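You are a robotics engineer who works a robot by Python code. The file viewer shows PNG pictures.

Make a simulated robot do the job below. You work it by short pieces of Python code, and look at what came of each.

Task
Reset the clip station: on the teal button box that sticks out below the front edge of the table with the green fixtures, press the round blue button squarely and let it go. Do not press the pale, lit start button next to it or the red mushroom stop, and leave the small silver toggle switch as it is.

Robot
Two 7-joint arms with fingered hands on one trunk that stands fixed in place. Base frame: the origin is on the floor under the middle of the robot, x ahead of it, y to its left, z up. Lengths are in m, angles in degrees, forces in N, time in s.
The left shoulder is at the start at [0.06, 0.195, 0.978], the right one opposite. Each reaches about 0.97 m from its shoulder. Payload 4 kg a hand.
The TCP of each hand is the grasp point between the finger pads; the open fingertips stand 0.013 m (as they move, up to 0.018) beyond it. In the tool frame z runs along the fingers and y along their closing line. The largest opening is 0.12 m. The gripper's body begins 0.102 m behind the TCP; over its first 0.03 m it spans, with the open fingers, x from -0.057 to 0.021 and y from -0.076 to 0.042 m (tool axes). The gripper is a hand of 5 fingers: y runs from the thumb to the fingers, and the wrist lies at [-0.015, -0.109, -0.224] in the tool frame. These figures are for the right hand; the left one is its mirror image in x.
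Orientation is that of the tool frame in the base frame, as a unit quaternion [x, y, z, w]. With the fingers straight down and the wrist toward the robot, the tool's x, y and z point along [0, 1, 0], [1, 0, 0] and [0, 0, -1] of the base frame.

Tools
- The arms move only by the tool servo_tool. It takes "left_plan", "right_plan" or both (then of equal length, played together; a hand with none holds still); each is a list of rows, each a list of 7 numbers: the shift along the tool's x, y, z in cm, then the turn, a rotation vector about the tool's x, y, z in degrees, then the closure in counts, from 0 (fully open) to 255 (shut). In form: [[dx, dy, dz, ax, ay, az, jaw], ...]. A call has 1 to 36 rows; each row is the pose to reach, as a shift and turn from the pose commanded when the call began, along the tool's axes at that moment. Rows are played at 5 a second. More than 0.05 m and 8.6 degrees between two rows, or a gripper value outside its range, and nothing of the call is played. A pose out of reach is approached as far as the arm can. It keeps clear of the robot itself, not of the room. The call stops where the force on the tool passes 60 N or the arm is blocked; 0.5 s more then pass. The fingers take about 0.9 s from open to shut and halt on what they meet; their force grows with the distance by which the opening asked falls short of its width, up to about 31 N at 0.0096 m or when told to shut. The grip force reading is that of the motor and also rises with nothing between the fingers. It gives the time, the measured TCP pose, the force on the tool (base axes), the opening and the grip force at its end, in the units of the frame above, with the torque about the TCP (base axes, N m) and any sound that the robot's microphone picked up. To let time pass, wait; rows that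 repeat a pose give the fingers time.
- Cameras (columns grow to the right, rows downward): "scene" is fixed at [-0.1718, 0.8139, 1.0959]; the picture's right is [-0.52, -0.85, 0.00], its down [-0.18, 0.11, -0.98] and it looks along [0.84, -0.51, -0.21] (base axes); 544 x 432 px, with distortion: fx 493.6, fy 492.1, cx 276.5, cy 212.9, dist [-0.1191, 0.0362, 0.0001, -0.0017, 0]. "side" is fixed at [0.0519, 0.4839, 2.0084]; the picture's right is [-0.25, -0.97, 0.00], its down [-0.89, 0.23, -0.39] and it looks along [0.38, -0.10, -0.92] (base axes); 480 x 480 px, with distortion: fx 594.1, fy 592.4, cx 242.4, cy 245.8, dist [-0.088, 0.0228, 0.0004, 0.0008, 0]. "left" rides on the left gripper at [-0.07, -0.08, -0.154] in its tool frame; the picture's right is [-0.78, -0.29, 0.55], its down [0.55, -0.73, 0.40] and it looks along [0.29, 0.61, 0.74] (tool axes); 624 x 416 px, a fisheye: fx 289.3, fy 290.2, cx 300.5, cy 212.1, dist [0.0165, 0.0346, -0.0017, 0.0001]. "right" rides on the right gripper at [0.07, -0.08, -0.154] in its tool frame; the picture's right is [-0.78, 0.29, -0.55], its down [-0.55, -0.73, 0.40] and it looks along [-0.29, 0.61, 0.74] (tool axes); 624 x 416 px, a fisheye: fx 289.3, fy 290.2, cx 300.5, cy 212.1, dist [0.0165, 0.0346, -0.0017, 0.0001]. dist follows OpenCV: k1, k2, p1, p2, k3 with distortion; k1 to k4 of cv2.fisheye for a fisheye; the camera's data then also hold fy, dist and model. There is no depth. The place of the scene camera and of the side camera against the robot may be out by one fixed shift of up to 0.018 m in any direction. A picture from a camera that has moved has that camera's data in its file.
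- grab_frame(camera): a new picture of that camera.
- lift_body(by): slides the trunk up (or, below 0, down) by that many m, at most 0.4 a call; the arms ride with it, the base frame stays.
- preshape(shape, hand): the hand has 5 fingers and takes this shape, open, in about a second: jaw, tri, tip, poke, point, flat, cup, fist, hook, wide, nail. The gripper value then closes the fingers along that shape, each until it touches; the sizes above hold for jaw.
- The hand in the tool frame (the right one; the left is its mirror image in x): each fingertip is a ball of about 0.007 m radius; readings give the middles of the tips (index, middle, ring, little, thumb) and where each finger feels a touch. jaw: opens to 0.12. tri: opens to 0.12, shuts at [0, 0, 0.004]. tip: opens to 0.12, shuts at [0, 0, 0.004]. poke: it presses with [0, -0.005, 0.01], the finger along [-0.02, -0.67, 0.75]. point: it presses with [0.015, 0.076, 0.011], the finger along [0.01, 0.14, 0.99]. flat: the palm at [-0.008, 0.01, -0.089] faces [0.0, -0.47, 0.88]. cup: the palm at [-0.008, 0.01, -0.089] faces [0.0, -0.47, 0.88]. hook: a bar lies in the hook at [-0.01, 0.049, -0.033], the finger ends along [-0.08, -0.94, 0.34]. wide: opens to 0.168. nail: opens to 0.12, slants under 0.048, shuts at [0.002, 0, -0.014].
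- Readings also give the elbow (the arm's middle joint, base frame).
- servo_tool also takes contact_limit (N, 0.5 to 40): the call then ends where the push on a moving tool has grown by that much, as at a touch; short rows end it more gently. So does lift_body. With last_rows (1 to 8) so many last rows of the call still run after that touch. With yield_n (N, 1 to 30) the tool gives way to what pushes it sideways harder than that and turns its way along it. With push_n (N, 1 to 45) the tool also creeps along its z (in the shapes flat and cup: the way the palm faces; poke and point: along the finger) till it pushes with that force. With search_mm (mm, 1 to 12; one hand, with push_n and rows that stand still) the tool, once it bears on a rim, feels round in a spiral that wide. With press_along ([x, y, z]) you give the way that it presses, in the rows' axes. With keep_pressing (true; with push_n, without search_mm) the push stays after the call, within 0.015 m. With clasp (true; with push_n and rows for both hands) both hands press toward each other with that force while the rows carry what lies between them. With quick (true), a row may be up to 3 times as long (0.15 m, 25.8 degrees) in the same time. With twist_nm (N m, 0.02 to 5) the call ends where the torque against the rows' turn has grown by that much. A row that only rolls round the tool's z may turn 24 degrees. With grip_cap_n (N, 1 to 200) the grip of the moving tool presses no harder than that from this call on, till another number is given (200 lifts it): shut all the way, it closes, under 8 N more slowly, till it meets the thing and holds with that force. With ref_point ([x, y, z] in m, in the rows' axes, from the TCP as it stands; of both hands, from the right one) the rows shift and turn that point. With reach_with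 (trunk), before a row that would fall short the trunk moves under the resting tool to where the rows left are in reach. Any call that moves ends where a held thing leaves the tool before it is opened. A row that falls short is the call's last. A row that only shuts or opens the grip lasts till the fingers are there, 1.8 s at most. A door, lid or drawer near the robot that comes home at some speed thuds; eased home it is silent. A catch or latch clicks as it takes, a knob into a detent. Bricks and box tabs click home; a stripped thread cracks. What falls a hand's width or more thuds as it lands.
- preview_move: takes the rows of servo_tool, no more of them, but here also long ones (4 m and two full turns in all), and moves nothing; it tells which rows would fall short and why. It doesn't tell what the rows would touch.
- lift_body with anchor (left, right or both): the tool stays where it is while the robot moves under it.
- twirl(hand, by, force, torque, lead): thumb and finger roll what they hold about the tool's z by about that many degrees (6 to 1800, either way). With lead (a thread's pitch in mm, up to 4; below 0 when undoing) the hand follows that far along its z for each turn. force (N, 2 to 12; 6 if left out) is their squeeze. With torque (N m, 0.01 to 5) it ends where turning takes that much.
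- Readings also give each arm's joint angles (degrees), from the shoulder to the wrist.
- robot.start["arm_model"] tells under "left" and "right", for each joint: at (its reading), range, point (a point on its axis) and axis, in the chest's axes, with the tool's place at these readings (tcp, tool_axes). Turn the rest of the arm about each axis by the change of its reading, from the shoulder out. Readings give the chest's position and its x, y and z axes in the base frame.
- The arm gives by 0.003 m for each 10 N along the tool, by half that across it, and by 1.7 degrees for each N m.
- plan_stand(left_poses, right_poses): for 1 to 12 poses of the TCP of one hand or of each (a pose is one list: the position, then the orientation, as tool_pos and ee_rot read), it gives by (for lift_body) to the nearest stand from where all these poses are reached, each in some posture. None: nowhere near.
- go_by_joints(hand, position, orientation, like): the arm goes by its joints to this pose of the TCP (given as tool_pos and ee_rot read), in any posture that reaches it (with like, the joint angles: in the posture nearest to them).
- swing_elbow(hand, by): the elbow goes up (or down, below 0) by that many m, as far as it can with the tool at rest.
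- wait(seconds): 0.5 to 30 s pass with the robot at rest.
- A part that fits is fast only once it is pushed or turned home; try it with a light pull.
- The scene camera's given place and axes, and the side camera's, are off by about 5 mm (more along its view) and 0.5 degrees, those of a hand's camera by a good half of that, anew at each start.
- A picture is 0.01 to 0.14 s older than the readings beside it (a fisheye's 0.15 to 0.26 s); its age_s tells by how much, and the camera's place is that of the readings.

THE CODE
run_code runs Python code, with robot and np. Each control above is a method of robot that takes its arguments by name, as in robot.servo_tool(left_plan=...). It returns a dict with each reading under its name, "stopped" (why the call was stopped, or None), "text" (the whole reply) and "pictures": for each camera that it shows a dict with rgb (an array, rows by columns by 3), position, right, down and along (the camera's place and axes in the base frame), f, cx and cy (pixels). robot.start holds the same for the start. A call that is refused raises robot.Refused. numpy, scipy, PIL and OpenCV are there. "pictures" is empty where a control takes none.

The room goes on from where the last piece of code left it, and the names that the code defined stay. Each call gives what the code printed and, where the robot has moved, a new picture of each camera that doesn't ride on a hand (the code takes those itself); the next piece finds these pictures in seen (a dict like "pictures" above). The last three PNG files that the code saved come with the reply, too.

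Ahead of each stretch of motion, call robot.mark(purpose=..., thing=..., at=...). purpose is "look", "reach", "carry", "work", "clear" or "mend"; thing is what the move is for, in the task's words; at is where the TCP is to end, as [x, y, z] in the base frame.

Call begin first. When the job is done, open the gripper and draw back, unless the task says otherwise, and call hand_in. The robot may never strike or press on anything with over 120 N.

Request:
begin()

```text
The code runs in /workdir/runs/start0.
time: 0.0
left_tool_pos: [0.3464, 0.5004, 1.0647]
left_ee_rot: [0.707, 0.707, 0.0, 0.001]
left_ft_force: [0.3, 0.3, -0.2]
left_torque: [-0.01, 0.03, 0.02]
left_opening: 0.1198
left_grasp_force: 0.1
left_shape: jaw
left_fingertips: [[-0.0059, 0.0672, 0.0044], [0.0103, 0.0663, 0.005], [0.0274, 0.0679, -0.0002], [0.0431, 0.0692, -0.0175], [0.0001, -0.0663, 0.0013]]
left_joint angles: [10.8, -24.7, -14.1, 109.3, -6.1, 53.3, -30.8]
left_elbow: [-0.0525, 0.3007, 1.296]
right_tool_pos: [0.4829, 0.0755, 1.1026]
right_ee_rot: [0.707, 0.707, -0.001, -0.001]
right_ft_force: [-0.1, 0.0, -0.5]
right_torque: [0.01, -0.03, -0.01]
right_opening: 0.1198
right_grasp_force: 0.0
right_shape: jaw
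right_fingertips: [[0.0063, 0.0667, 0.0051], [-0.0107, 0.0671, 0.0053], [-0.028, 0.0681, -0.0002], [-0.0432, 0.0691, -0.0178], [0.0008, -0.0676, 0.0021]]
right_joint angles: [-46.0, 15.5, -3.8, 88.1, 138.8, -64.4, -129.8]
right_elbow: [0.1539, -0.2205, 1.3179]
trunk travel left (down, up): [-0.4, 0.19]
chest position: [0.0011, -0.0, 0.9779]
chest axes: [[1.0, -0.0002, -0.0007], [0.0002, 1.0, -0.001], [0.0007, 0.001, 1.0]]
at 0 s; pictures: scene, side
```

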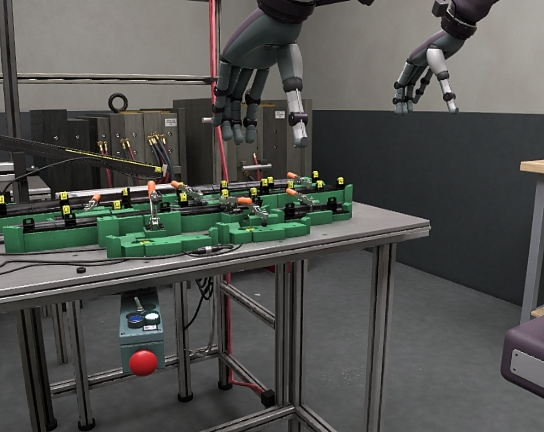

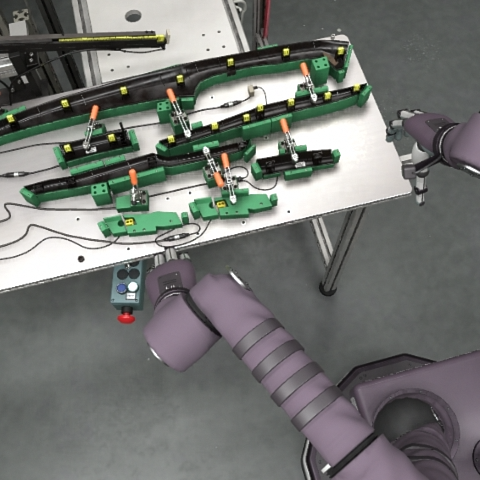

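```python
import cv2, json
from PIL import Image
print(robot.start.keys())
P=robot.start['pictures']
for k,v in P.items():
    print(k,{a:(b if a!='rgb' else b.shape) for a,b in v.items()})
def crop(img,box,s,name):
    im=Image.fromarray(img).crop(box)
    im=im.resize((im.width*s,im.height*s),Image.BICUBIC); im.save(name)
crop(P['scene']['rgb'],(100,270,190,390),8,'a.png')
crop(P['side']['rgb'],(90,245,170,335),10,'b.png')
L=robot.grab_frame(camera='left')
print(L.keys(), L['text'])
Image.fromarray(L['pictures']['left']['rgb']).resize((1248,832),Image.BICUBIC).save('c.png')
print(robot.start['arm_model'])
```

```text
dict_keys(['stopped', 'text', 'time', 'left_tool_pos', 'left_ee_rot', 'left_ft_force', 'left_torque', 'left_opening', 'left_grasp_force', 'left_shape', 'left_fingertips', 'left_joint angles', 'left_elbow', 'right_tool_pos', 'right_ee_rot', 'right_ft_force', 'right_torque', 'right_opening', 'right_grasp_force', 'right_shape', 'right_fingertips', 'right_joint angles', 'right_elbow', 'trunk travel left (down, up)', 'chest position', 'chest axes', 'pictures', 'arm_model'])
scene {'position': array([-0.1718,  0.8139,  1.0959]), 'right': array([-0.52  , -0.8542,  0.    ]), 'down': array([-0.1756,  0.1069, -0.9786]), 'along': array([ 0.8359, -0.5089, -0.2056]), 'f': 493.6, 'cx': 276.5, 'cy': 212.9, 'fy': 492.1, 'dist': array([-1.191e-01,  3.620e-02,  1.000e-04, -1.700e-03,  0.000e+00]), 'model': 'radial', 'age_s': 0.095, 'rgb': (432, 544, 3)}
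right {'position': array([0.4021, 0.1463, 1.2537]), 'right': array([ 0.2919, -0.7847,  0.5468]), 'down': array([-0.7354, -0.5496, -0.3962]), 'along': array([ 0.6114, -0.2865, -0.7376]), 'f': 289.3, 'cx': 300.5, 'cy': 212.1, 'fy': 290.2, 'dist': array([ 0.0165,  0.0346, -0.0017,  0.0001]), 'model': 'fisheye', 'age_s': 0.228, 'rgb': (416, 624, 3)}
left {'position': array([0.2663, 0.4297, 1.22  ]), 'right': array([-0.2915, -0.786 , -0.5451]), 'down': array([-0.7354,  0.5486, -0.3979]), 'along': array([ 0.6118,  0.2849, -0.7379]), 'f': 289.3, 'cx': 300.5, 'cy': 212.1, 'fy': 290.2, 'dist': array([ 0.0165,  0.0346, -0.0017,  0.0001]), 'model': 'fisheye', 'age_s': 0.167, 'rgb': (416, 624, 3)}
side {'position': array([0.0519, 0.4839, 2.0084]), 'right': array([-0.2488, -0.9685,  0.    ]), 'down': array([-0.8928,  0.2294, -0.3876]), 'along': array([ 0.3754, -0.0964, -0.9218]), 'f': 594.1, 'cx': 242.4, 'cy': 245.8, 'fy': 592.4, 'dist': array([-0.088 ,  0.0228,  0.0004,  0.0008,  0.    ]), 'model': 'radial', 'age_s': 0.094, 'rgb': (480, 480, 3)}
dict_keys(['stopped', 'text', 'taken', 'pictures']) taken
{'left': {'at': [10.79, -24.66, -14.05, 109.32, -6.14, 53.27, -30.77], 'range': [[-129.0, 129.0], [-84.0, 118.0], [-147.0, 147.0], [2.0, 147.0], [-164.0, 164.0], [-115.0, 115.0], [-172.0, 172.0]], 'point': [[0.0594, 0.1368, -0.1556], [0.0593, 0.1936, 0.0005], [0.0159, 0.2187, 0.0936], [-0.0544, 0.2967, 0.3199], [0.0443, 0.358, 0.3472], [0.2367, 0.5124, 0.3123], [0.2788, 0.5124, 0.2564]], 'axis': [[-0.0007, 0.3419, 0.9397], [-0.1869, 0.9231, -0.336], [0.4104, -0.2374, -0.8805], [-0.398, 0.8221, -0.4072], [-0.91, -0.4099, 0.0621], [-0.4081, 0.8596, -0.3073], [-0.6024, -0.0006, 0.7982]], 'slides': [False, False, False, False, False, False, False], 'tcp': [0.3454, 0.4976, 0.0887], 'tool_axes':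 [[0.0003, 1.0, 0.001], [1.0, -0.0003, 0.0007], [0.0007, 0.001, -1.0]]}, 'right': {'at': [-46.03, 15.55, -3.75, 88.14, 138.79, -64.39, -129.75], 'range': [[-129.0, 129.0], [-84.0, 118.0], [-147.0, 147.0], [2.0, 147.0], [-164.0, 164.0], [-115.0, 115.0], [-172.0, 172.0]], 'point': [[0.0594, -0.1385, -0.1559], [0.0593, -0.1957, 0.0001], [0.0789, -0.2115, 0.1028], [0.1516, -0.2222, 0.3412], [0.2392, -0.1502, 0.3781], [0.3726, 0.0582, 0.3489], [0.4147, 0.0583, 0.293]], 'axis': [[0.0007, 0.3439, -0.939], [-0.7198, 0.652, 0.2382], [0.1854, -0.1501, 0.9711], [-0.6745, 0.6992, 0.2369], [0.7202, 0.6937, 0.0032], [0.6143, -0.6398, 0.4618], [0.6021, 0.0017, -0.7985]], 'slides': [False, False, False, False, False, False, False], 'tcp': [0.4812, 0.0736, 0.1253], 'tool_axes': [[-0.0007, 1.0, 0.0016], [1.0, 0.0007, 0.0003], [0.0003, 0.0016, -1.0]]}}
at 0 s; pictures: a.png, b.png, c.png
```

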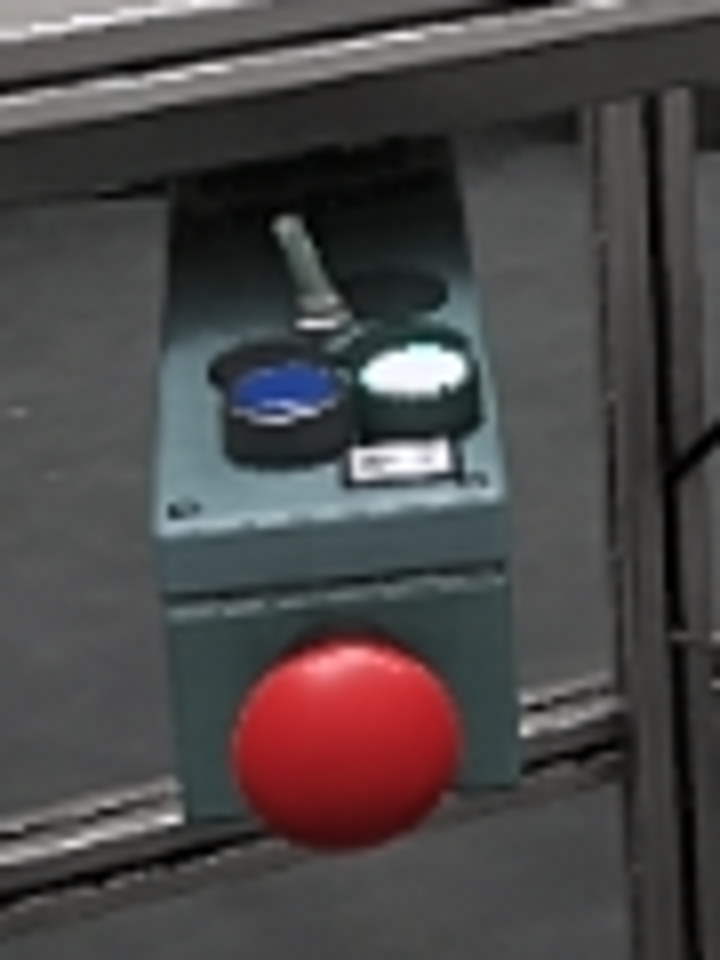

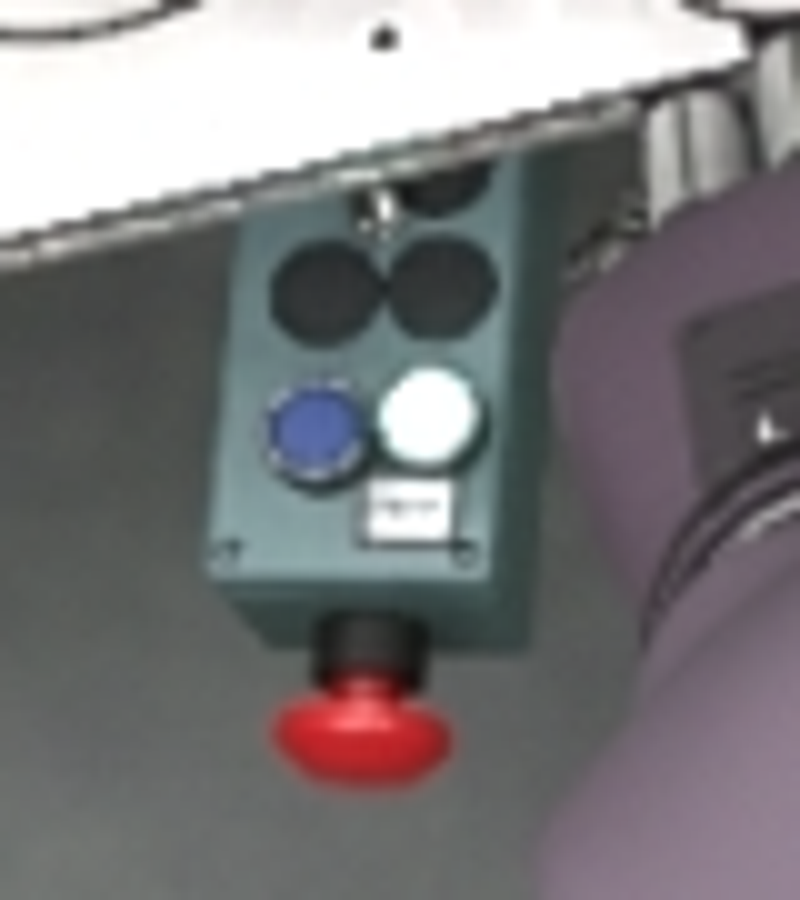

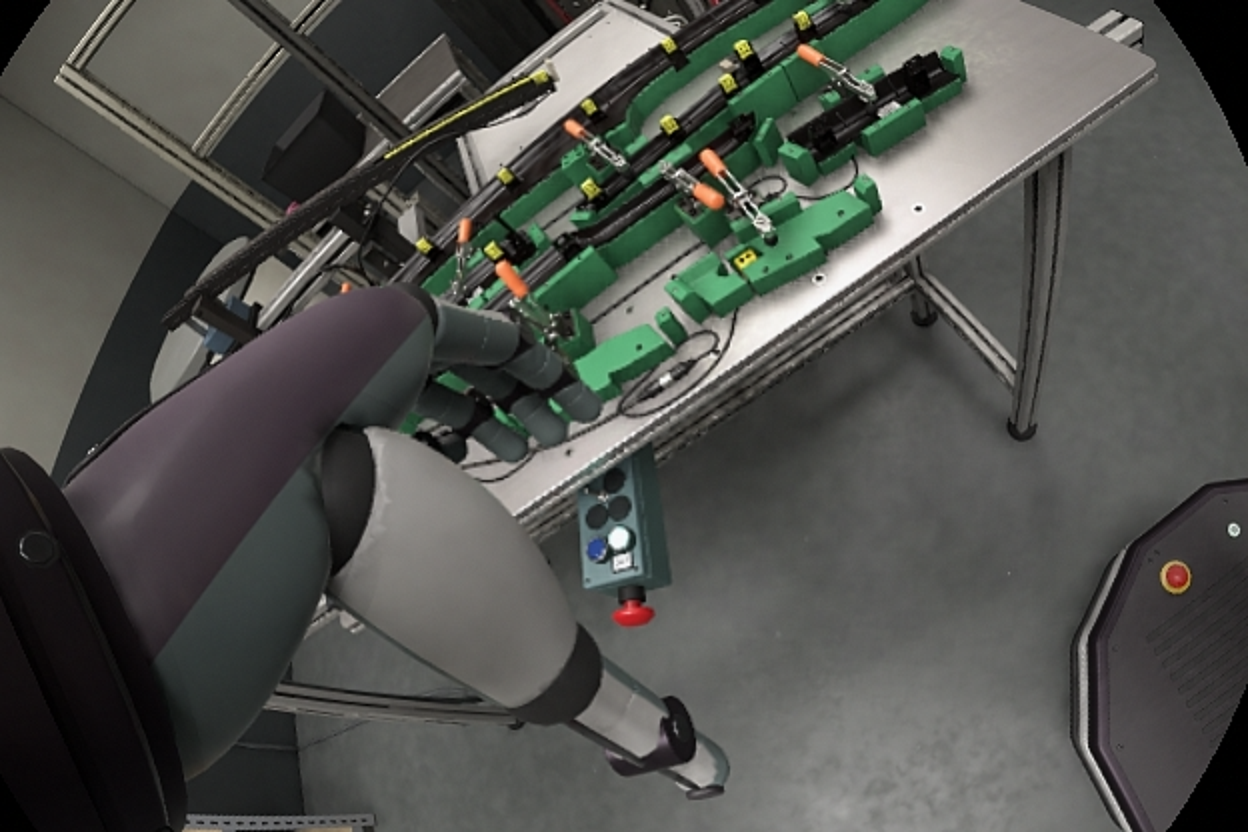

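```python
R0=robot.grab_frame(camera='right')
Image.fromarray(R0['pictures']['right']['rgb']).resize((1248,832),Image.BICUBIC).save('a.png')
L0=L['pictures']['left']
crop(L0['rgb'],(275,220,345,320),10,'b.png')
def ray(c,u,v):
    K=np.array([[c['f'],0,c['cx']],[0,c['fy'],c['cy']],[0,0,1]])
    p=np.array([[[u,v]]],float)
    if c['model']=='fisheye': q=cv2.fisheye.undistortPoints(p,K,np.array(c['dist'],float))
    else: q=cv2.undistortPoints(p,K,np.array(c['dist'],float))
    x,y=q[0,0]
    d=x*c['right']+y*c['down']+c['along']
    return np.array(c['position']),d/np.linalg.norm(d)
def proj(c,X):
    K=np.array([[c['f'],0,c['cx']],[0,c['fy'],c['cy']],[0,0,1]])
    X=np.atleast_2d(X)-c['position']
    Y=np.stack([X@c['right'],X@c['down'],X@c['along']],1)
    if c['model']=='fisheye': q,_=cv2.fisheye.projectPoints(Y[None],np.zeros(3),np.zeros(3),K,np.array(c['dist'],float))
    else: q,_=cv2.projectPoints(Y,np.zeros(3),np.zeros(3),K,np.array(c['dist'],float))
    return q.reshape(-1,2)
def tri(rs):
    A=np.zeros((3,3));b=np.zeros(3)
    for o,d in rs:
        M=np.eye(3)-np.outer(d,d);A+=M;b+=M@o
    X=np.linalg.solve(A,b)
    return X,[round(float(np.linalg.norm(np.cross(X-o,d))),4) for o,d in rs]
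def sc(x,y): return ray(P['scene'],100+x/8-.5,270+y/8-.5)
def sd(x,y): return ray(P['side'],90+x/10-.5,245+y/10-.5)
def lf(x,y): return ray(L0,x/2-.5,y/2-.5)
for n,a,b,c in [('blue',(287,388),(315,428),(597,549)),('white',(414,369),(428,413),(619,538)),('red',(347,745),(363,740),(633,613)),('FL',(155,537),(207,578),(585,588)),('FR',(508,500),(492,580),(643,573)),('tog',(287,222),(378,200),(603,496))]:
    print(n,tri([sc(*a),sd(*b)]),tri([sc(*a),sd(*b),lf(*c)]))
```

```text
blue (array([0.51943265, 0.63807073, 0.79075627]), [0.0022, 0.0022]) (array([0.51027602, 0.64046533, 0.79493721]), [0.0021, 0.0081, 0.0077])
white (array([0.51717266, 0.61389127, 0.79017697]), [0.0026, 0.0026]) (array([0.50844663, 0.61644654, 0.79406804]), [0.0025, 0.0079, 0.0075])
red (array([0.46245497, 0.64641558, 0.74573279]), [0.0026, 0.0026]) (array([0.45411553, 0.6484706 , 0.7511553 ]), [0.0026, 0.0074, 0.0064])
FL (array([0.49655906, 0.6692208 , 0.77719586]), [0.0027, 0.0027]) (array([0.48735511, 0.67133379, 0.78237428]), [0.0025, 0.0082, 0.0072])
FR (array([0.48099742, 0.60855978, 0.77674633]), [0.0024, 0.0024]) (array([0.47195426, 0.6113592 , 0.78174356]), [0.0024, 0.0081, 0.0074])
tog (array([0.5651363 , 0.61886609, 0.80378269]), [0.0074, 0.0074]) (array([0.55618037, 0.61921375, 0.80314082]), [0.0107, 0.0093, 0.0117])
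at 0 s; pictures: a.png, b.png
```

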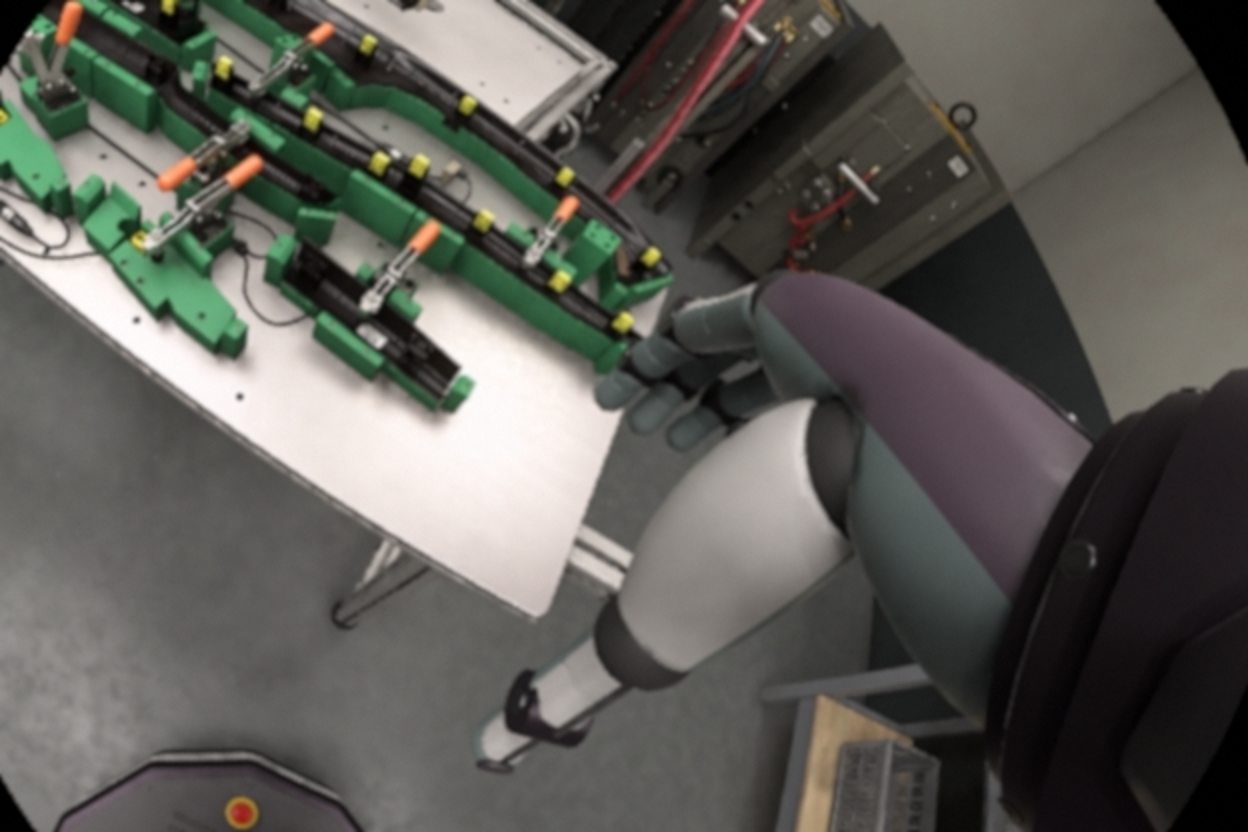

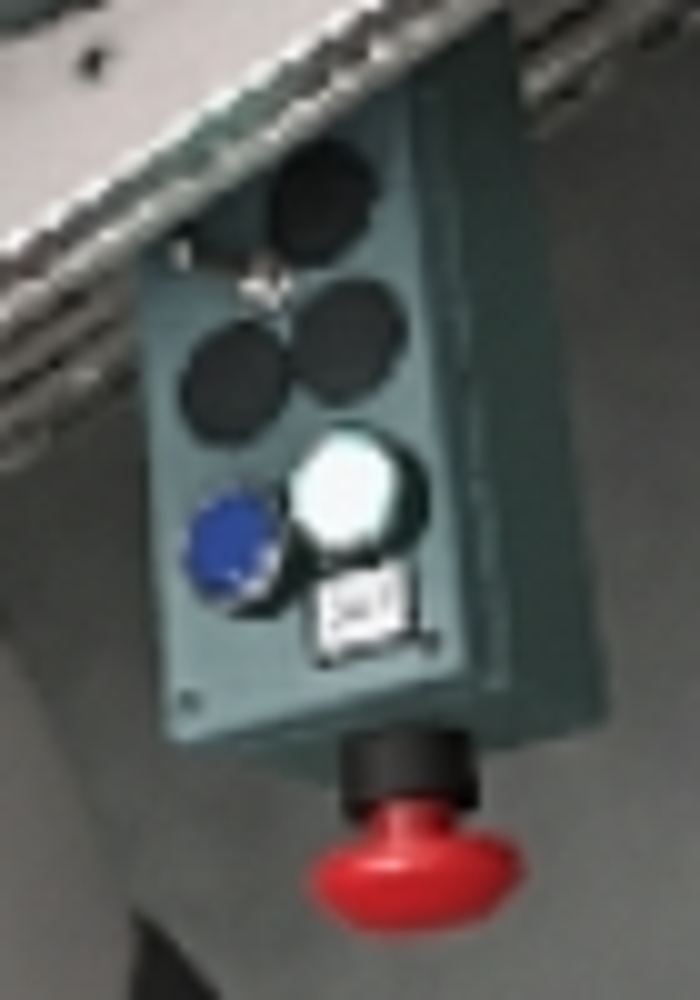

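```python
from scipy.spatial.transform import Rotation as Rot
from PIL import ImageDraw
S=robot.start
def tips(S,h):
    return np.array(S[h+'_tool_pos'])+Rot.from_quat(S[h+'_ee_rot']).apply(np.array(S[h+'_fingertips']))
def cropm(c,box,s,pts=(),rad=4):
    im=Image.fromarray(c['rgb']).crop(box); im=im.resize((im.width*s,im.height*s),Image.BICUBIC)
    d=ImageDraw.Draw(im)
    if len(pts):
        for u,v in proj(c,np.array(pts)):
            x=(u+.5-box[0])*s;y=(v+.5-box[1])*s
            d.ellipse([x-rad,y-rad,x+rad,y+rad],outline=(255,255,0))
    return im
T=np.vstack([tips(S,'left'),tips(S,'right')])
cropm(P['scene'],(200,60,480,170),5,T).save('a.png')
cropm(P['side'],(0,20,480,340),3,T).save('b.png')
cropm(P['scene'],(0,150,450,320),3).save('c.png')
```

```text
at 0 s; pictures: a.png, b.png, c.png
```

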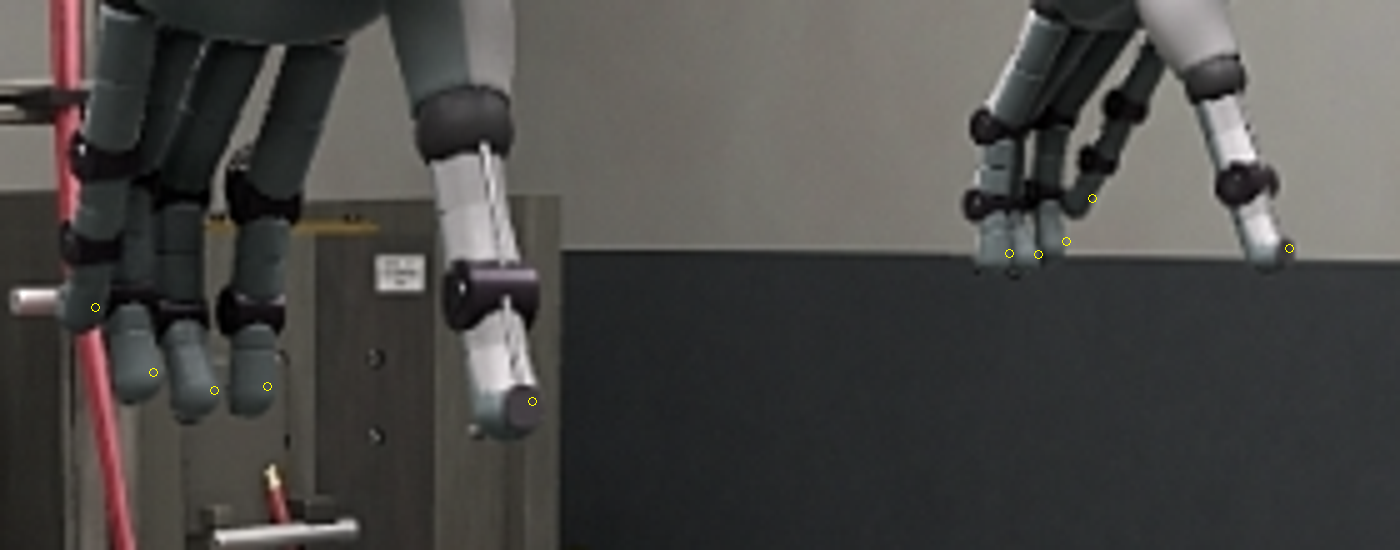

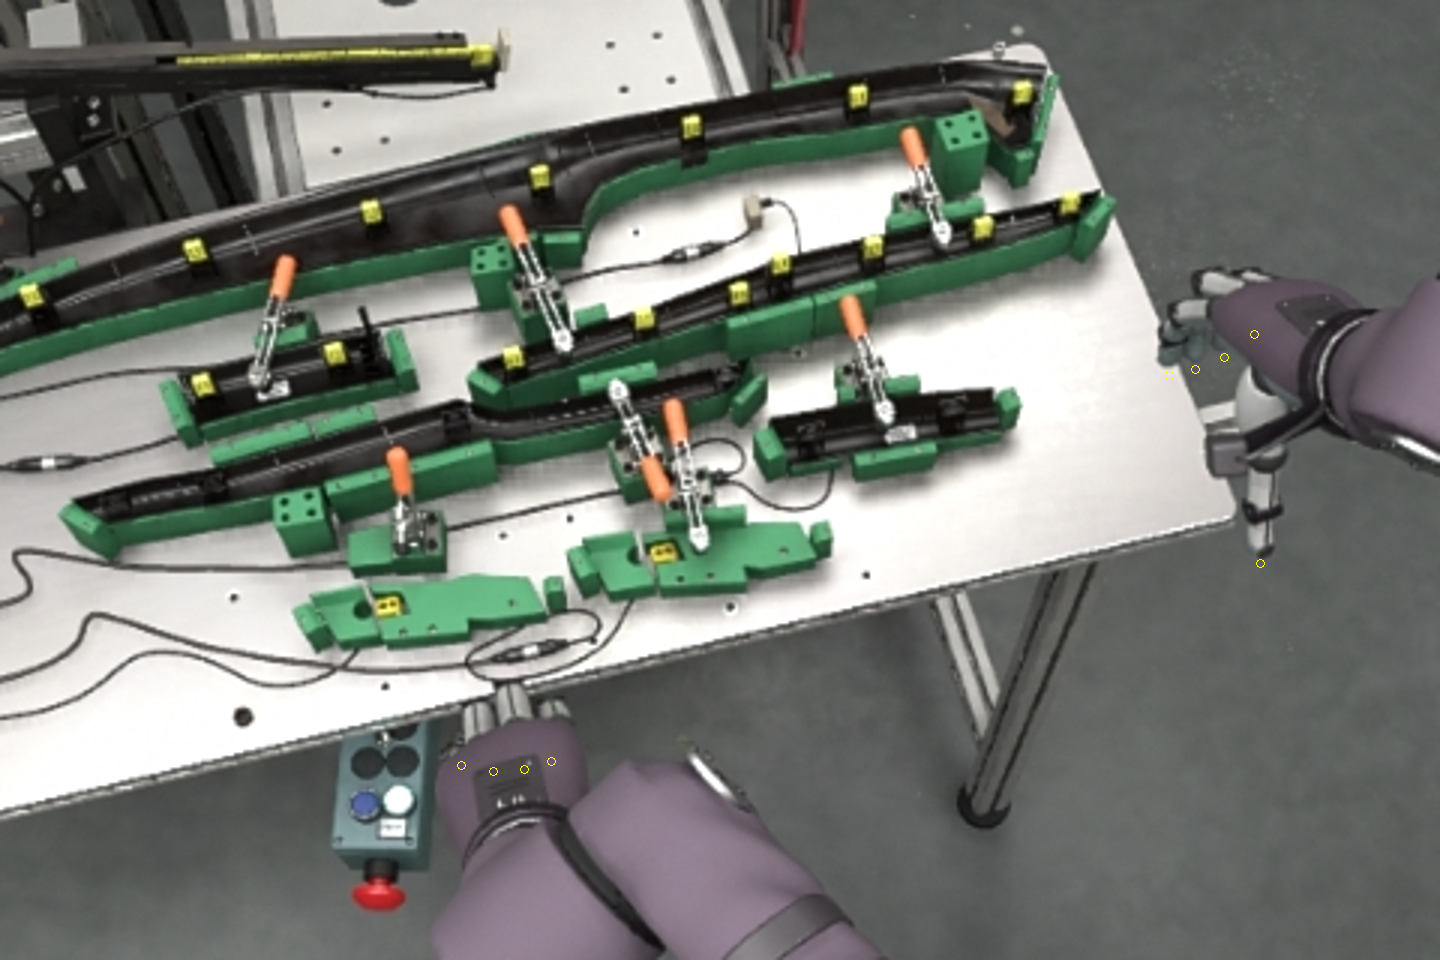

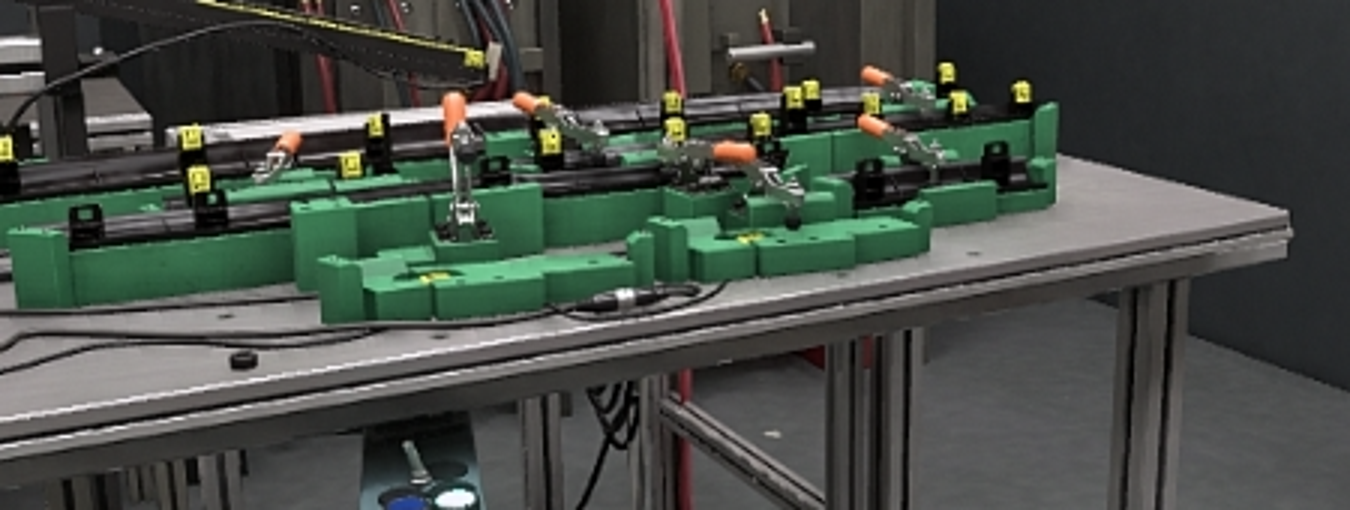

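```python
from scipy.optimize import least_squares
cams={'scene':P['scene'],'side':P['side'],'L0':L0,'R0':R0['pictures']['right']}
s3=lambda x,y:('scene',x/3-.5,150+y/3-.5)
d3=lambda x,y:('side',x/3-.5,20+y/3-.5)
l2=lambda x,y:('L0',x/2-.5,y/2-.5)
r2=lambda x,y:('R0',x/2-.5,y/2-.5)
s8=lambda x,y:('scene',100+x/8-.5,270+y/8-.5)
d10=lambda x,y:('side',90+x/10-.5,245+y/10-.5)
l10=lambda x,y:('L0',275+x/10-.5,220+y/10-.5)
s5=lambda x,y:('scene',200+x/5-.5,60+y/5-.5)
obs={
'hA':[d3(866,575),s3(974,254),l2(918,208),r2(240,397)],
'hB':[d3(730,607),s3(843,274),l2(818,278),r2(137,320)],
'hC':[d10(384,38),s3(438,337),l10(94,62)],
'o1':[d3(853,317),s3(874,126),l2(810,55),r2(426,237)],
'o2':[d3(399,470),s3(454,110),l2(511,279),r2(69,23)],
'o3':[d3(656,478),r2(177,175),l2(708,196)],
'o4':[d3(675,421),r2(244,172),l2(713,163)],
'o5':[d3(914,148),s3(877,76),r2(567,209)],
'y1':[d3(1070,203),s3(1021,92),r2(623,322)],
'y2':[d3(1022,93),s3(946,73),r2(651,257)],
'y3':[d3(982,227),s3(959,102),r2(561,280)],
'y4':[d3(644,318),l2(669,125),r2(224,68),s3(675,130)],
'y5':[d3(738,293),l2(728,85),r2(313,120),s3(761,125)],
'blue':[s8(287,390),d10(315,428),l10(232,545)],
'white':[s8(414,369),d10(428,413),l10(343,492)],
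'FL':[s8(155,537),d10(207,578),l10(168,742)],
'FR':[s8(508,500),d10(492,580),l10(466,672)],
'BR':[s8(522,778),d10(528,650),l10(606,718)],
'k2':[d10(441,287),l10(349,341)],
'k1':[d10(326,292),l10(236,381)],
'k3':[s8(385,293),l10(322,202)],
'togb':[s8(322,318),d10(378,215),l10(266,287)],
'togt':[s8(287,222),l10(182,252)],
}
known=[(T[i],s5(*p)) for i,p in enumerate([(251,395),(194,399),(136,381),(82,312),(503,412),(993,255),(1022,255),(1050,245),(1076,202),(1266,253)])]+[(T[9],d3(1260,548))]
def adj(c,dp,dr):
    c=dict(c);Rr=Rot.from_rotvec(dr)
    c['position']=np.array(c['position'])+dp
    for k in('right','down','along'): c[k]=Rr.apply(c[k])
    return c
names=list(obs)
X0=np.array([tri([ray(cams[c],u,v) for c,u,v in obs[n]])[0] for n in names])
def unpack(p):
    sh=p[:3];cs={}
    for i,k in enumerate(cams):
        q=p[3+6*i:9+6*i]
        cs[k]=adj(cams[k],q[:3]+(sh if i<2 else 0),q[3:])
    return cs,p[27:].reshape(-1,3)
def res(p):
    cs,X=unpack(p);r=list(p[:3]/0.01)
    for i in range(4):
        q=p[3+6*i:9+6*i];f=1 if i<2 else .6
        r+=list(q[:3]/(0.004*f))+list(q[3:]/(np.radians(.35)*f))
    for n,x in zip(names,X):
        for c,u,v in obs[n]: r+=list((proj(cs[c],x)[0]-[u,v])/0.6)
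    for x,(c,u,v) in known: r+=list((proj(cs[c],x)[0]-[u,v])/1.5)
    return np.array(r)
sol=least_squares(res,np.r_[np.zeros(27),X0.ravel()],loss='soft_l1',x_scale=0.003)
cs,X=unpack(sol.x)
np.set_printoptions(precision=4,suppress=True)
print(sol.cost,sol.x[:3]);print(sol.x[3:27].reshape(4,6))
for n,x in zip(names,X): print(n,x,[np.round(proj(cs[c],x)[0]-[u,v],1).tolist() for c,u,v in obs[n]])
XX=dict(zip(names,X))
def onz(c,u,v,z):
    o,d=ray(c,u,v);return o+d*(z-o[2])/d[2]
zt=XX['hC'][2]
for p in [(0,805),(340,728),(440,706),(1230,515)]:
    c,u,v=d3(*p);print('edge',onz(cs[c],u,v,zt))
```

```text
210.46754331018587 [-0.0067 -0.0011  0.0025]
[[-0.0011 -0.0007 -0.0003  0.0002  0.0003  0.0005]
 [ 0.0002  0.0005  0.0007  0.0052  0.0055  0.0007]
 [ 0.002  -0.0005 -0.0017  0.0005 -0.0002 -0.    ]
 [-0.0016 -0.0012  0.005   0.0008 -0.0001  0.0001]]
hA [0.56   0.2542 0.8622] [[0.1, -0.2], [0.2, -0.1], [-0.1, 0.2], [-0.0, -0.0]]
hB [0.5598 0.3547 0.8628] [[0.1, -0.3], [-0.4, 0.1], [0.2, -0.1], [-0.3, 0.1]]
hC [0.5599 0.604  0.863 ] [[-0.1, 0.1], [0.2, 0.1], [-0.2, -0.1]]
o1 [0.7398 0.2157 0.9165] [[0.2, -0.5], [-0.2, 0.1], [0.7, -0.0], [-0.3, -0.3]]
o2 [0.6709 0.5562 0.9599] [[0.3, -0.2], [-0.2, 3.3], [0.3, -0.6], [-0.9, -0.6]]
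o3 [0.6381 0.3873 0.9284] [[0.1, -0.1], [-0.1, -0.0], [-0.0, 0.1]]
o4 [0.6862 0.3623 0.9164] [[0.2, -0.2], [-0.0, -0.2], [0.2, 0.2]]
o5 [0.8614 0.1339 0.9353] [[0.3, 0.0], [-0.1, 0.1], [-0.0, -0.1]]
y1 [0.793  0.0325 0.9228] [[-0.3, 0.1], [0.2, 0.0], [0.2, -0.0]]
y2 [0.8986 0.0349 0.9269] [[0.2, 0.1], [0.1, 0.2], [0.0, -0.3]]
y3 [0.7899 0.101  0.9202] [[0.4, -0.1], [-0.3, -0.1], [-0.2, 0.1]]
y4 [0.7619 0.3684 0.9298] [[-0.7, 2.3], [-0.9, 0.2], [39.2, 23.2], [0.2, -2.7]]
y5 [0.7628 0.2987 0.9274] [[-0.9, 4.1], [-0.9, 0.1], [26.0, 19.4], [0.1, -2.7]]
blue [0.503  0.6412 0.797 ] [[-0.1, -0.0], [0.1, 0.1], [-0.0, -0.1]]
white [0.5008 0.6173 0.7968] [[0.2, 0.1], [-0.1, 0.0], [-0.1, -0.1]]
FL [0.4805 0.6723 0.7844] [[-0.1, -0.1], [-0.2, -0.1], [0.5, 0.1]]
FR [0.4642 0.6123 0.7841] [[0.0, -0.0], [-0.2, 0.2], [0.1, -0.2]]
BR [0.4661 0.6128 0.7271] [[-0.1, -0.0], [0.1, -0.1], [0.1, 0.1]]
k2 [0.5328 0.6101 0.7864] [[-0.0, 0.0], [0.0, -0.0]]
k1 [0.5383 0.6348 0.7864] [[0.1, -0.2], [-0.0, 0.2]]
k3 [0.5615 0.6049 0.7876] [[0.1, 0.1], [-0.1, -0.0]]
togb [0.5514 0.6207 0.7893] [[0.1, 0.0], [-0.2, 0.2], [-0.0, -0.2]]
togt [0.5543 0.6256 0.8095] [[0.1, 0.0], [-0.1, -0.0]]
edge [0.5398 0.8794 0.863 ]
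edge [0.5371 0.6399 0.863 ]
edge [0.5359 0.5692 0.863 ]
edge [ 0.54   -0.0164  0.863 ]
at 0 s; pictures: none, as the robot has not moved
```

```python
for n in('y4','y5'): obs.pop(n)
obs['o2']=[o for o in obs['o2'] if o[0]!='scene']
names=list(obs)
X0=np.array([XX[n] for n in names])
sol=least_squares(res,np.r_[sol.x[:27],X0.ravel()],loss='soft_l1',x_scale=0.003)
cs,X=unpack(sol.x);XX=dict(zip(names,X))
print(sol.cost,sol.x[:3]);print(sol.x[3:27].reshape(4,6))
for n in('blue','white','FL','FR','BR','k1','k2','k3','togt','hC'):print(n,XX[n])
from scipy.spatial.transform import Slerp
Rdown=Rot.from_matrix(np.array([[0,1,0],[1,0,0],[0,0,-1]]).T)
fdir=np.array([-0.01,0.14,0.99]);fdir/=np.linalg.norm(fdir)
ptip=np.array([-0.015,0.076,0.011])
def Rfor(yaw):
    a=Rdown.apply(fdir);b=np.array([0,0,-1.]);ax=np.cross(a,b)
    return Rot.from_euler('z',yaw,degrees=True)*Rot.from_rotvec(ax/np.linalg.norm(ax)*np.arccos(a@b))*Rdown
def rows_for(p0,R0_,poses,jaw=0):
    return [list(map(float,np.r_[R0_.inv().apply(p-p0)*100,np.degrees((R0_.inv()*R).as_rotvec()),jaw])) for p,R in poses]
def approach(p0,Ra,p1,Rb,n,up=0.10):
    sl=Slerp([0,1],Rot.concatenate([Ra,Rb]));out=[]
    c=p1+[0,0,up]
    for i in range(1,n+1):
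        t=i/n;s=t*t*(3-2*t)
        out.append(((1-s)**2*p0+2*s*(1-s)*c+s*s*p1,sl(min(1,s*1.1))))
    return out
p0=np.array(S['left_tool_pos']);Ra=Rot.from_quat(S['left_ee_rot'])
Rp=Rfor(25)
B=XX['blue']
ph=B+[0,0,0.045]-Rp.apply(ptip)
poses=approach(p0,Ra,ph,Rp,13)
for p,R in poses: print(p,p+R.apply(ptip))
pv=robot.preview_move(left_plan=rows_for(p0,Ra,poses+[(ph-[0,0,0.055],Rp)]))
print(pv['text'])
```

```text
8.159439011551129 [-0.0082 -0.0015  0.0037]
[[-0.0009 -0.0007 -0.0001  0.0009  0.0019  0.0017]
 [-0.0001  0.0004  0.0007  0.0054  0.0043  0.0012]
 [ 0.0021 -0.0002 -0.0019  0.0005  0.0001 -0.0012]
 [-0.0019 -0.0009  0.0051 -0.0002 -0.001   0.0003]]
blue [0.5035 0.6414 0.7962]
white [0.5012 0.6175 0.796 ]
FL [0.4809 0.6726 0.7836]
FR [0.4645 0.6125 0.7834]
BR [0.4665 0.6129 0.7261]
k1 [0.5391 0.6351 0.7851]
k2 [0.5335 0.6104 0.7851]
k3 [0.5621 0.6051 0.7866]
togt [0.555  0.6258 0.8086]
hC [0.5605 0.6042 0.8623]
[0.3492 0.5045 1.0613] [0.4253 0.4901 1.0502]
[0.3568 0.5156 1.0517] [0.4331 0.5029 1.0401]
[0.3676 0.5315 1.0372] [0.4442 0.5214 1.0248]
[0.3801 0.5498 1.0188] [0.4568 0.543  1.0053]
[0.3927 0.5684 0.9977] [0.4695 0.5654 0.9829]
[0.4043 0.5854 0.975 ] [0.4809 0.5865 0.9589]
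[0.414  0.5996 0.9517] [0.4901 0.6048 0.9342]
[0.4213 0.6103 0.9291] [0.4967 0.6196 0.9102]
[0.4262 0.6174 0.9081] [0.5007 0.6304 0.888 ]
[0.4289 0.6215 0.89  ] [0.5025 0.6376 0.8688]
[0.4301 0.6232 0.8756] [0.5032 0.6409 0.854 ]
[0.4304 0.6237 0.8663] [0.5035 0.6414 0.8446]
[0.4305 0.6237 0.8629] [0.5035 0.6414 0.8412]
every row is in reach
left fingertips at the last pose, as now bent (base frame): [[0.492, 0.645, 0.794], [0.485, 0.66, 0.795], [0.479, 0.676, 0.8], [0.476, 0.691, 0.817], [0.37, 0.594, 0.816]]
at 0 s; pictures: scene, side
```

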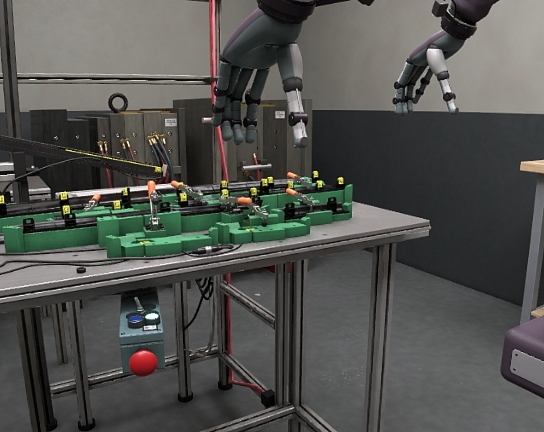

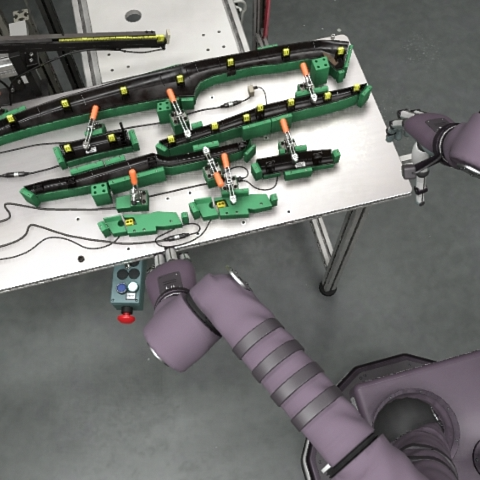

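```python
robot.mark(purpose='reach',thing='round blue button',at=[float(v) for v in ph])
r=robot.preshape(shape='point',hand='left')
print(r['text'])
p0=np.array(r['left_tool_pos']);Ra=Rot.from_quat(r['left_ee_rot'])
poses=approach(p0,Ra,ph,Rp,13)
r=robot.servo_tool(left_plan=rows_for(p0,Ra,poses))
print(r['text'])
r1=r
L1=robot.grab_frame(camera='left')['pictures']['left']
print(tips(r,'left'))
cropm(L1,(0,0,624,416),2,np.vstack([tips(r,'left'),B,XX['white']])).save('a.png')
```

```text
time: 1.6
left_tool_pos: [0.3463, 0.5008, 1.0647]
left_ee_rot: [0.707, 0.707, -0.001, 0.0]
left_ft_force: [0.5, -0.1, -0.2]
left_torque: [0.02, -0.03, -0.01]
left_opening: 0.0002
left_grasp_force: 0.1
left_shape: point
left_fingertips: [[-0.0146, 0.077, 0.0034], [0.0105, -0.0118, -0.0618], [0.024, -0.013, -0.0721], [0.0374, -0.0132, -0.0732], [-0.021, 0.0502, -0.0311]]
left_joint angles: [10.8, -24.6, -14.1, 109.2, -6.1, 53.3, -30.8]
left_elbow: [-0.0525, 0.3007, 1.296]
right_tool_pos: [0.4831, 0.0759, 1.1029]
right_ee_rot: [0.707, 0.707, -0.001, 0.0]
right_ft_force: [0.8, -1.0, 0.5]
right_torque: [-0.02, 0.01, -0.01]
right_opening: 0.1198
right_grasp_force: 0.1
right_shape: jaw
right_fingertips: [[0.0063, 0.0667, 0.0051], [-0.0107, 0.0671, 0.0053], [-0.028, 0.0681, -0.0002], [-0.0432, 0.0691, -0.0178], [0.0008, -0.0676, 0.0021]]
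right_joint angles: [-46.0, 15.7, -3.7, 88.0, 138.8, -64.5, -129.8]
right_elbow: [0.1531, -0.2195, 1.3198]
trunk travel left (down, up): [-0.4, 0.19]
chest position: [0.0011, -0.0, 0.9779]
chest axes: [[1.0, 0.0, -0.0007], [0.0, 1.0, -0.001], [0.0007, 0.001, 1.0]]
time: 4.8
left_tool_pos: [0.4307, 0.6229, 0.8631]
left_ee_rot: [0.537, 0.84, -0.057, -0.042]
left_ft_force: [-0.8, 0.2, -0.2]
left_torque: [0.0, -0.01, 0.02]
left_opening: 0.1142
left_grasp_force: 0.0
left_shape: point
left_fingertips: [[-0.0136, 0.075, 0.0037], [0.0094, -0.0106, -0.069], [0.0244, -0.0129, -0.075], [0.0363, -0.0121, -0.0804], [-0.02, 0.046, -0.0296]]
left_joint angles: [16.3, 12.4, -28.2, 99.1, 2.4, 28.7, -23.7]
left_elbow: [0.1582, 0.3549, 1.2794]
right_tool_pos: [0.4832, 0.0757, 1.1021]
right_ee_rot: [0.707, 0.707, -0.001, 0.0]
right_ft_force: [-0.1, -0.5, 0.0]
right_torque: [0.0, -0.06, 0.01]
right_opening: 0.1198
right_grasp_force: 0.0
right_shape: jaw
right_fingertips: [[0.0063, 0.0667, 0.0051], [-0.0107, 0.0671, 0.0053], [-0.028, 0.0681, -0.0002], [-0.0432, 0.0691, -0.0178], [0.0008, -0.0676, 0.0021]]
right_joint angles: [-46.0, 15.5, -3.7, 88.1, 138.8, -64.5, -129.8]
right_elbow: [0.1532, -0.2226, 1.3187]
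left joints allow a turn about the tool's z of: [110.0, -170.0]
trunk travel left (down, up): [-0.4, 0.19]
chest position: [0.0014, 0.0017, 0.9773]
chest axes: [[1.0, 0.0, -0.0013], [0.0, 1.0, -0.0013], [0.0013, 0.0013, 1.0]]
[[0.5033 0.6416 0.8487]
 [0.4263 0.6305 0.933 ]
 [0.4188 0.6435 0.9394]
 [0.4152 0.6549 0.9447]
 [0.4843 0.6254 0.8857]]
at 5 s; pictures: scene, side, a.png
```

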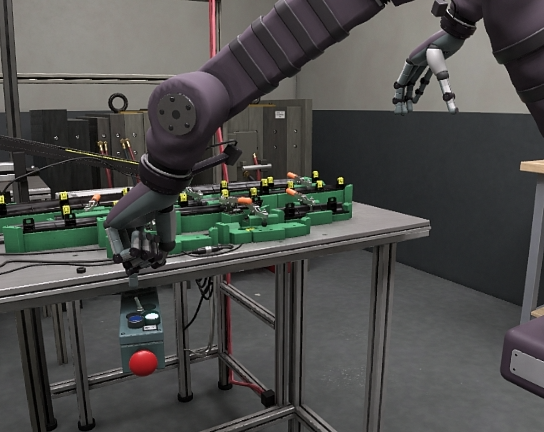

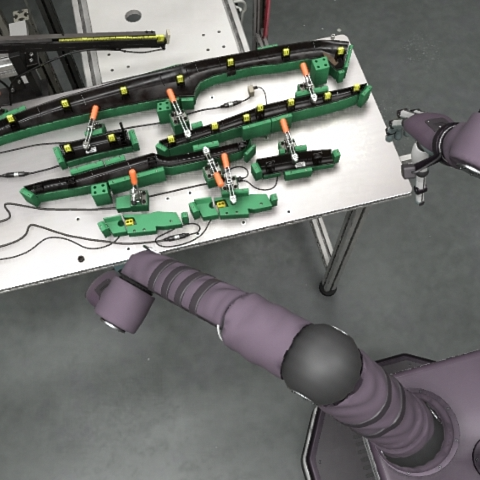

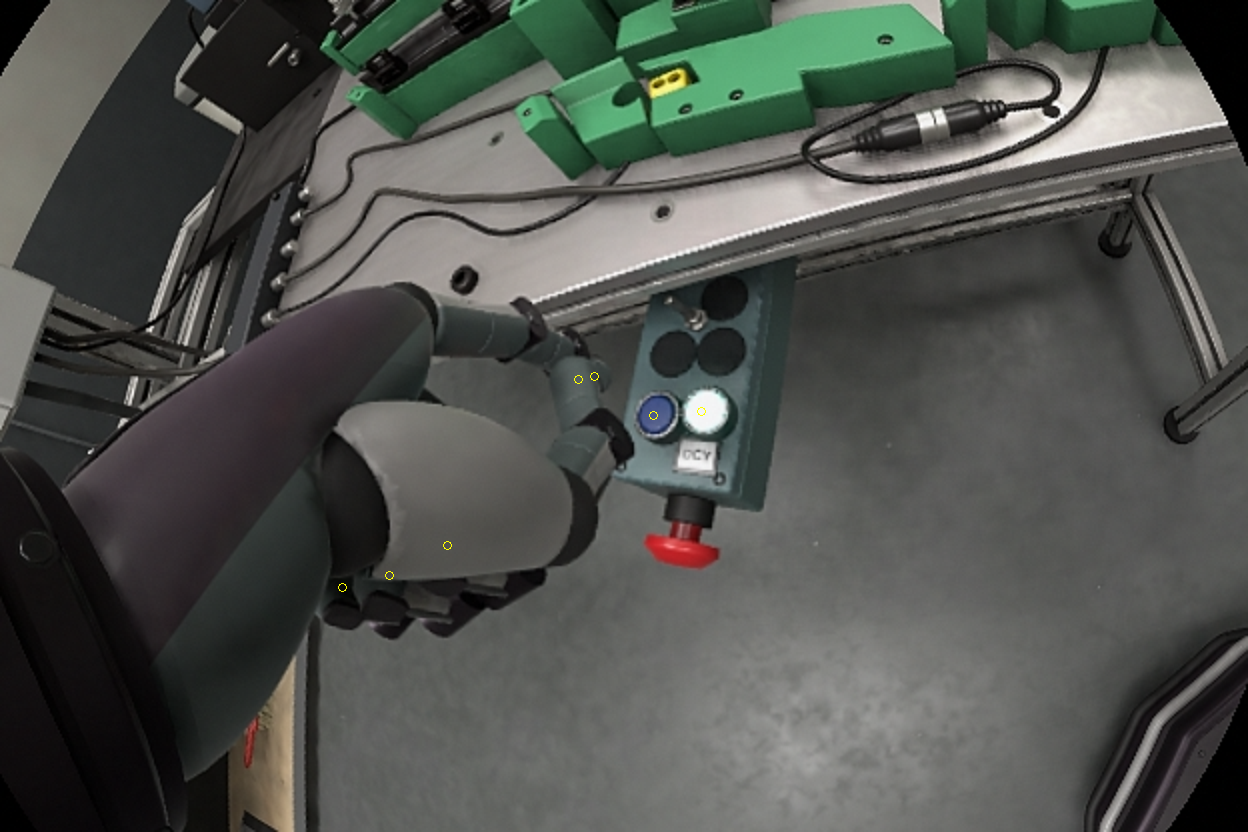

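```python
L1=robot.grab_frame(camera='left')['pictures']['left']
S1=robot.grab_frame(camera='scene')['pictures']['scene']
t1=tips(r1,'left')
cropm(L1,(265,125,405,295),6,[]).save('a.png')
cropm(adj(S1,sol.x[:3]+sol.x[3:6],sol.x[6:9]),(100,240,190,350),9,np.vstack([t1[0],B])).save('b.png')
print(L1['position'],L1['age_s'])
```

```text
[0.4094 0.5333 1.0277] 0.163
at 5 s; pictures: a.png, b.png
```

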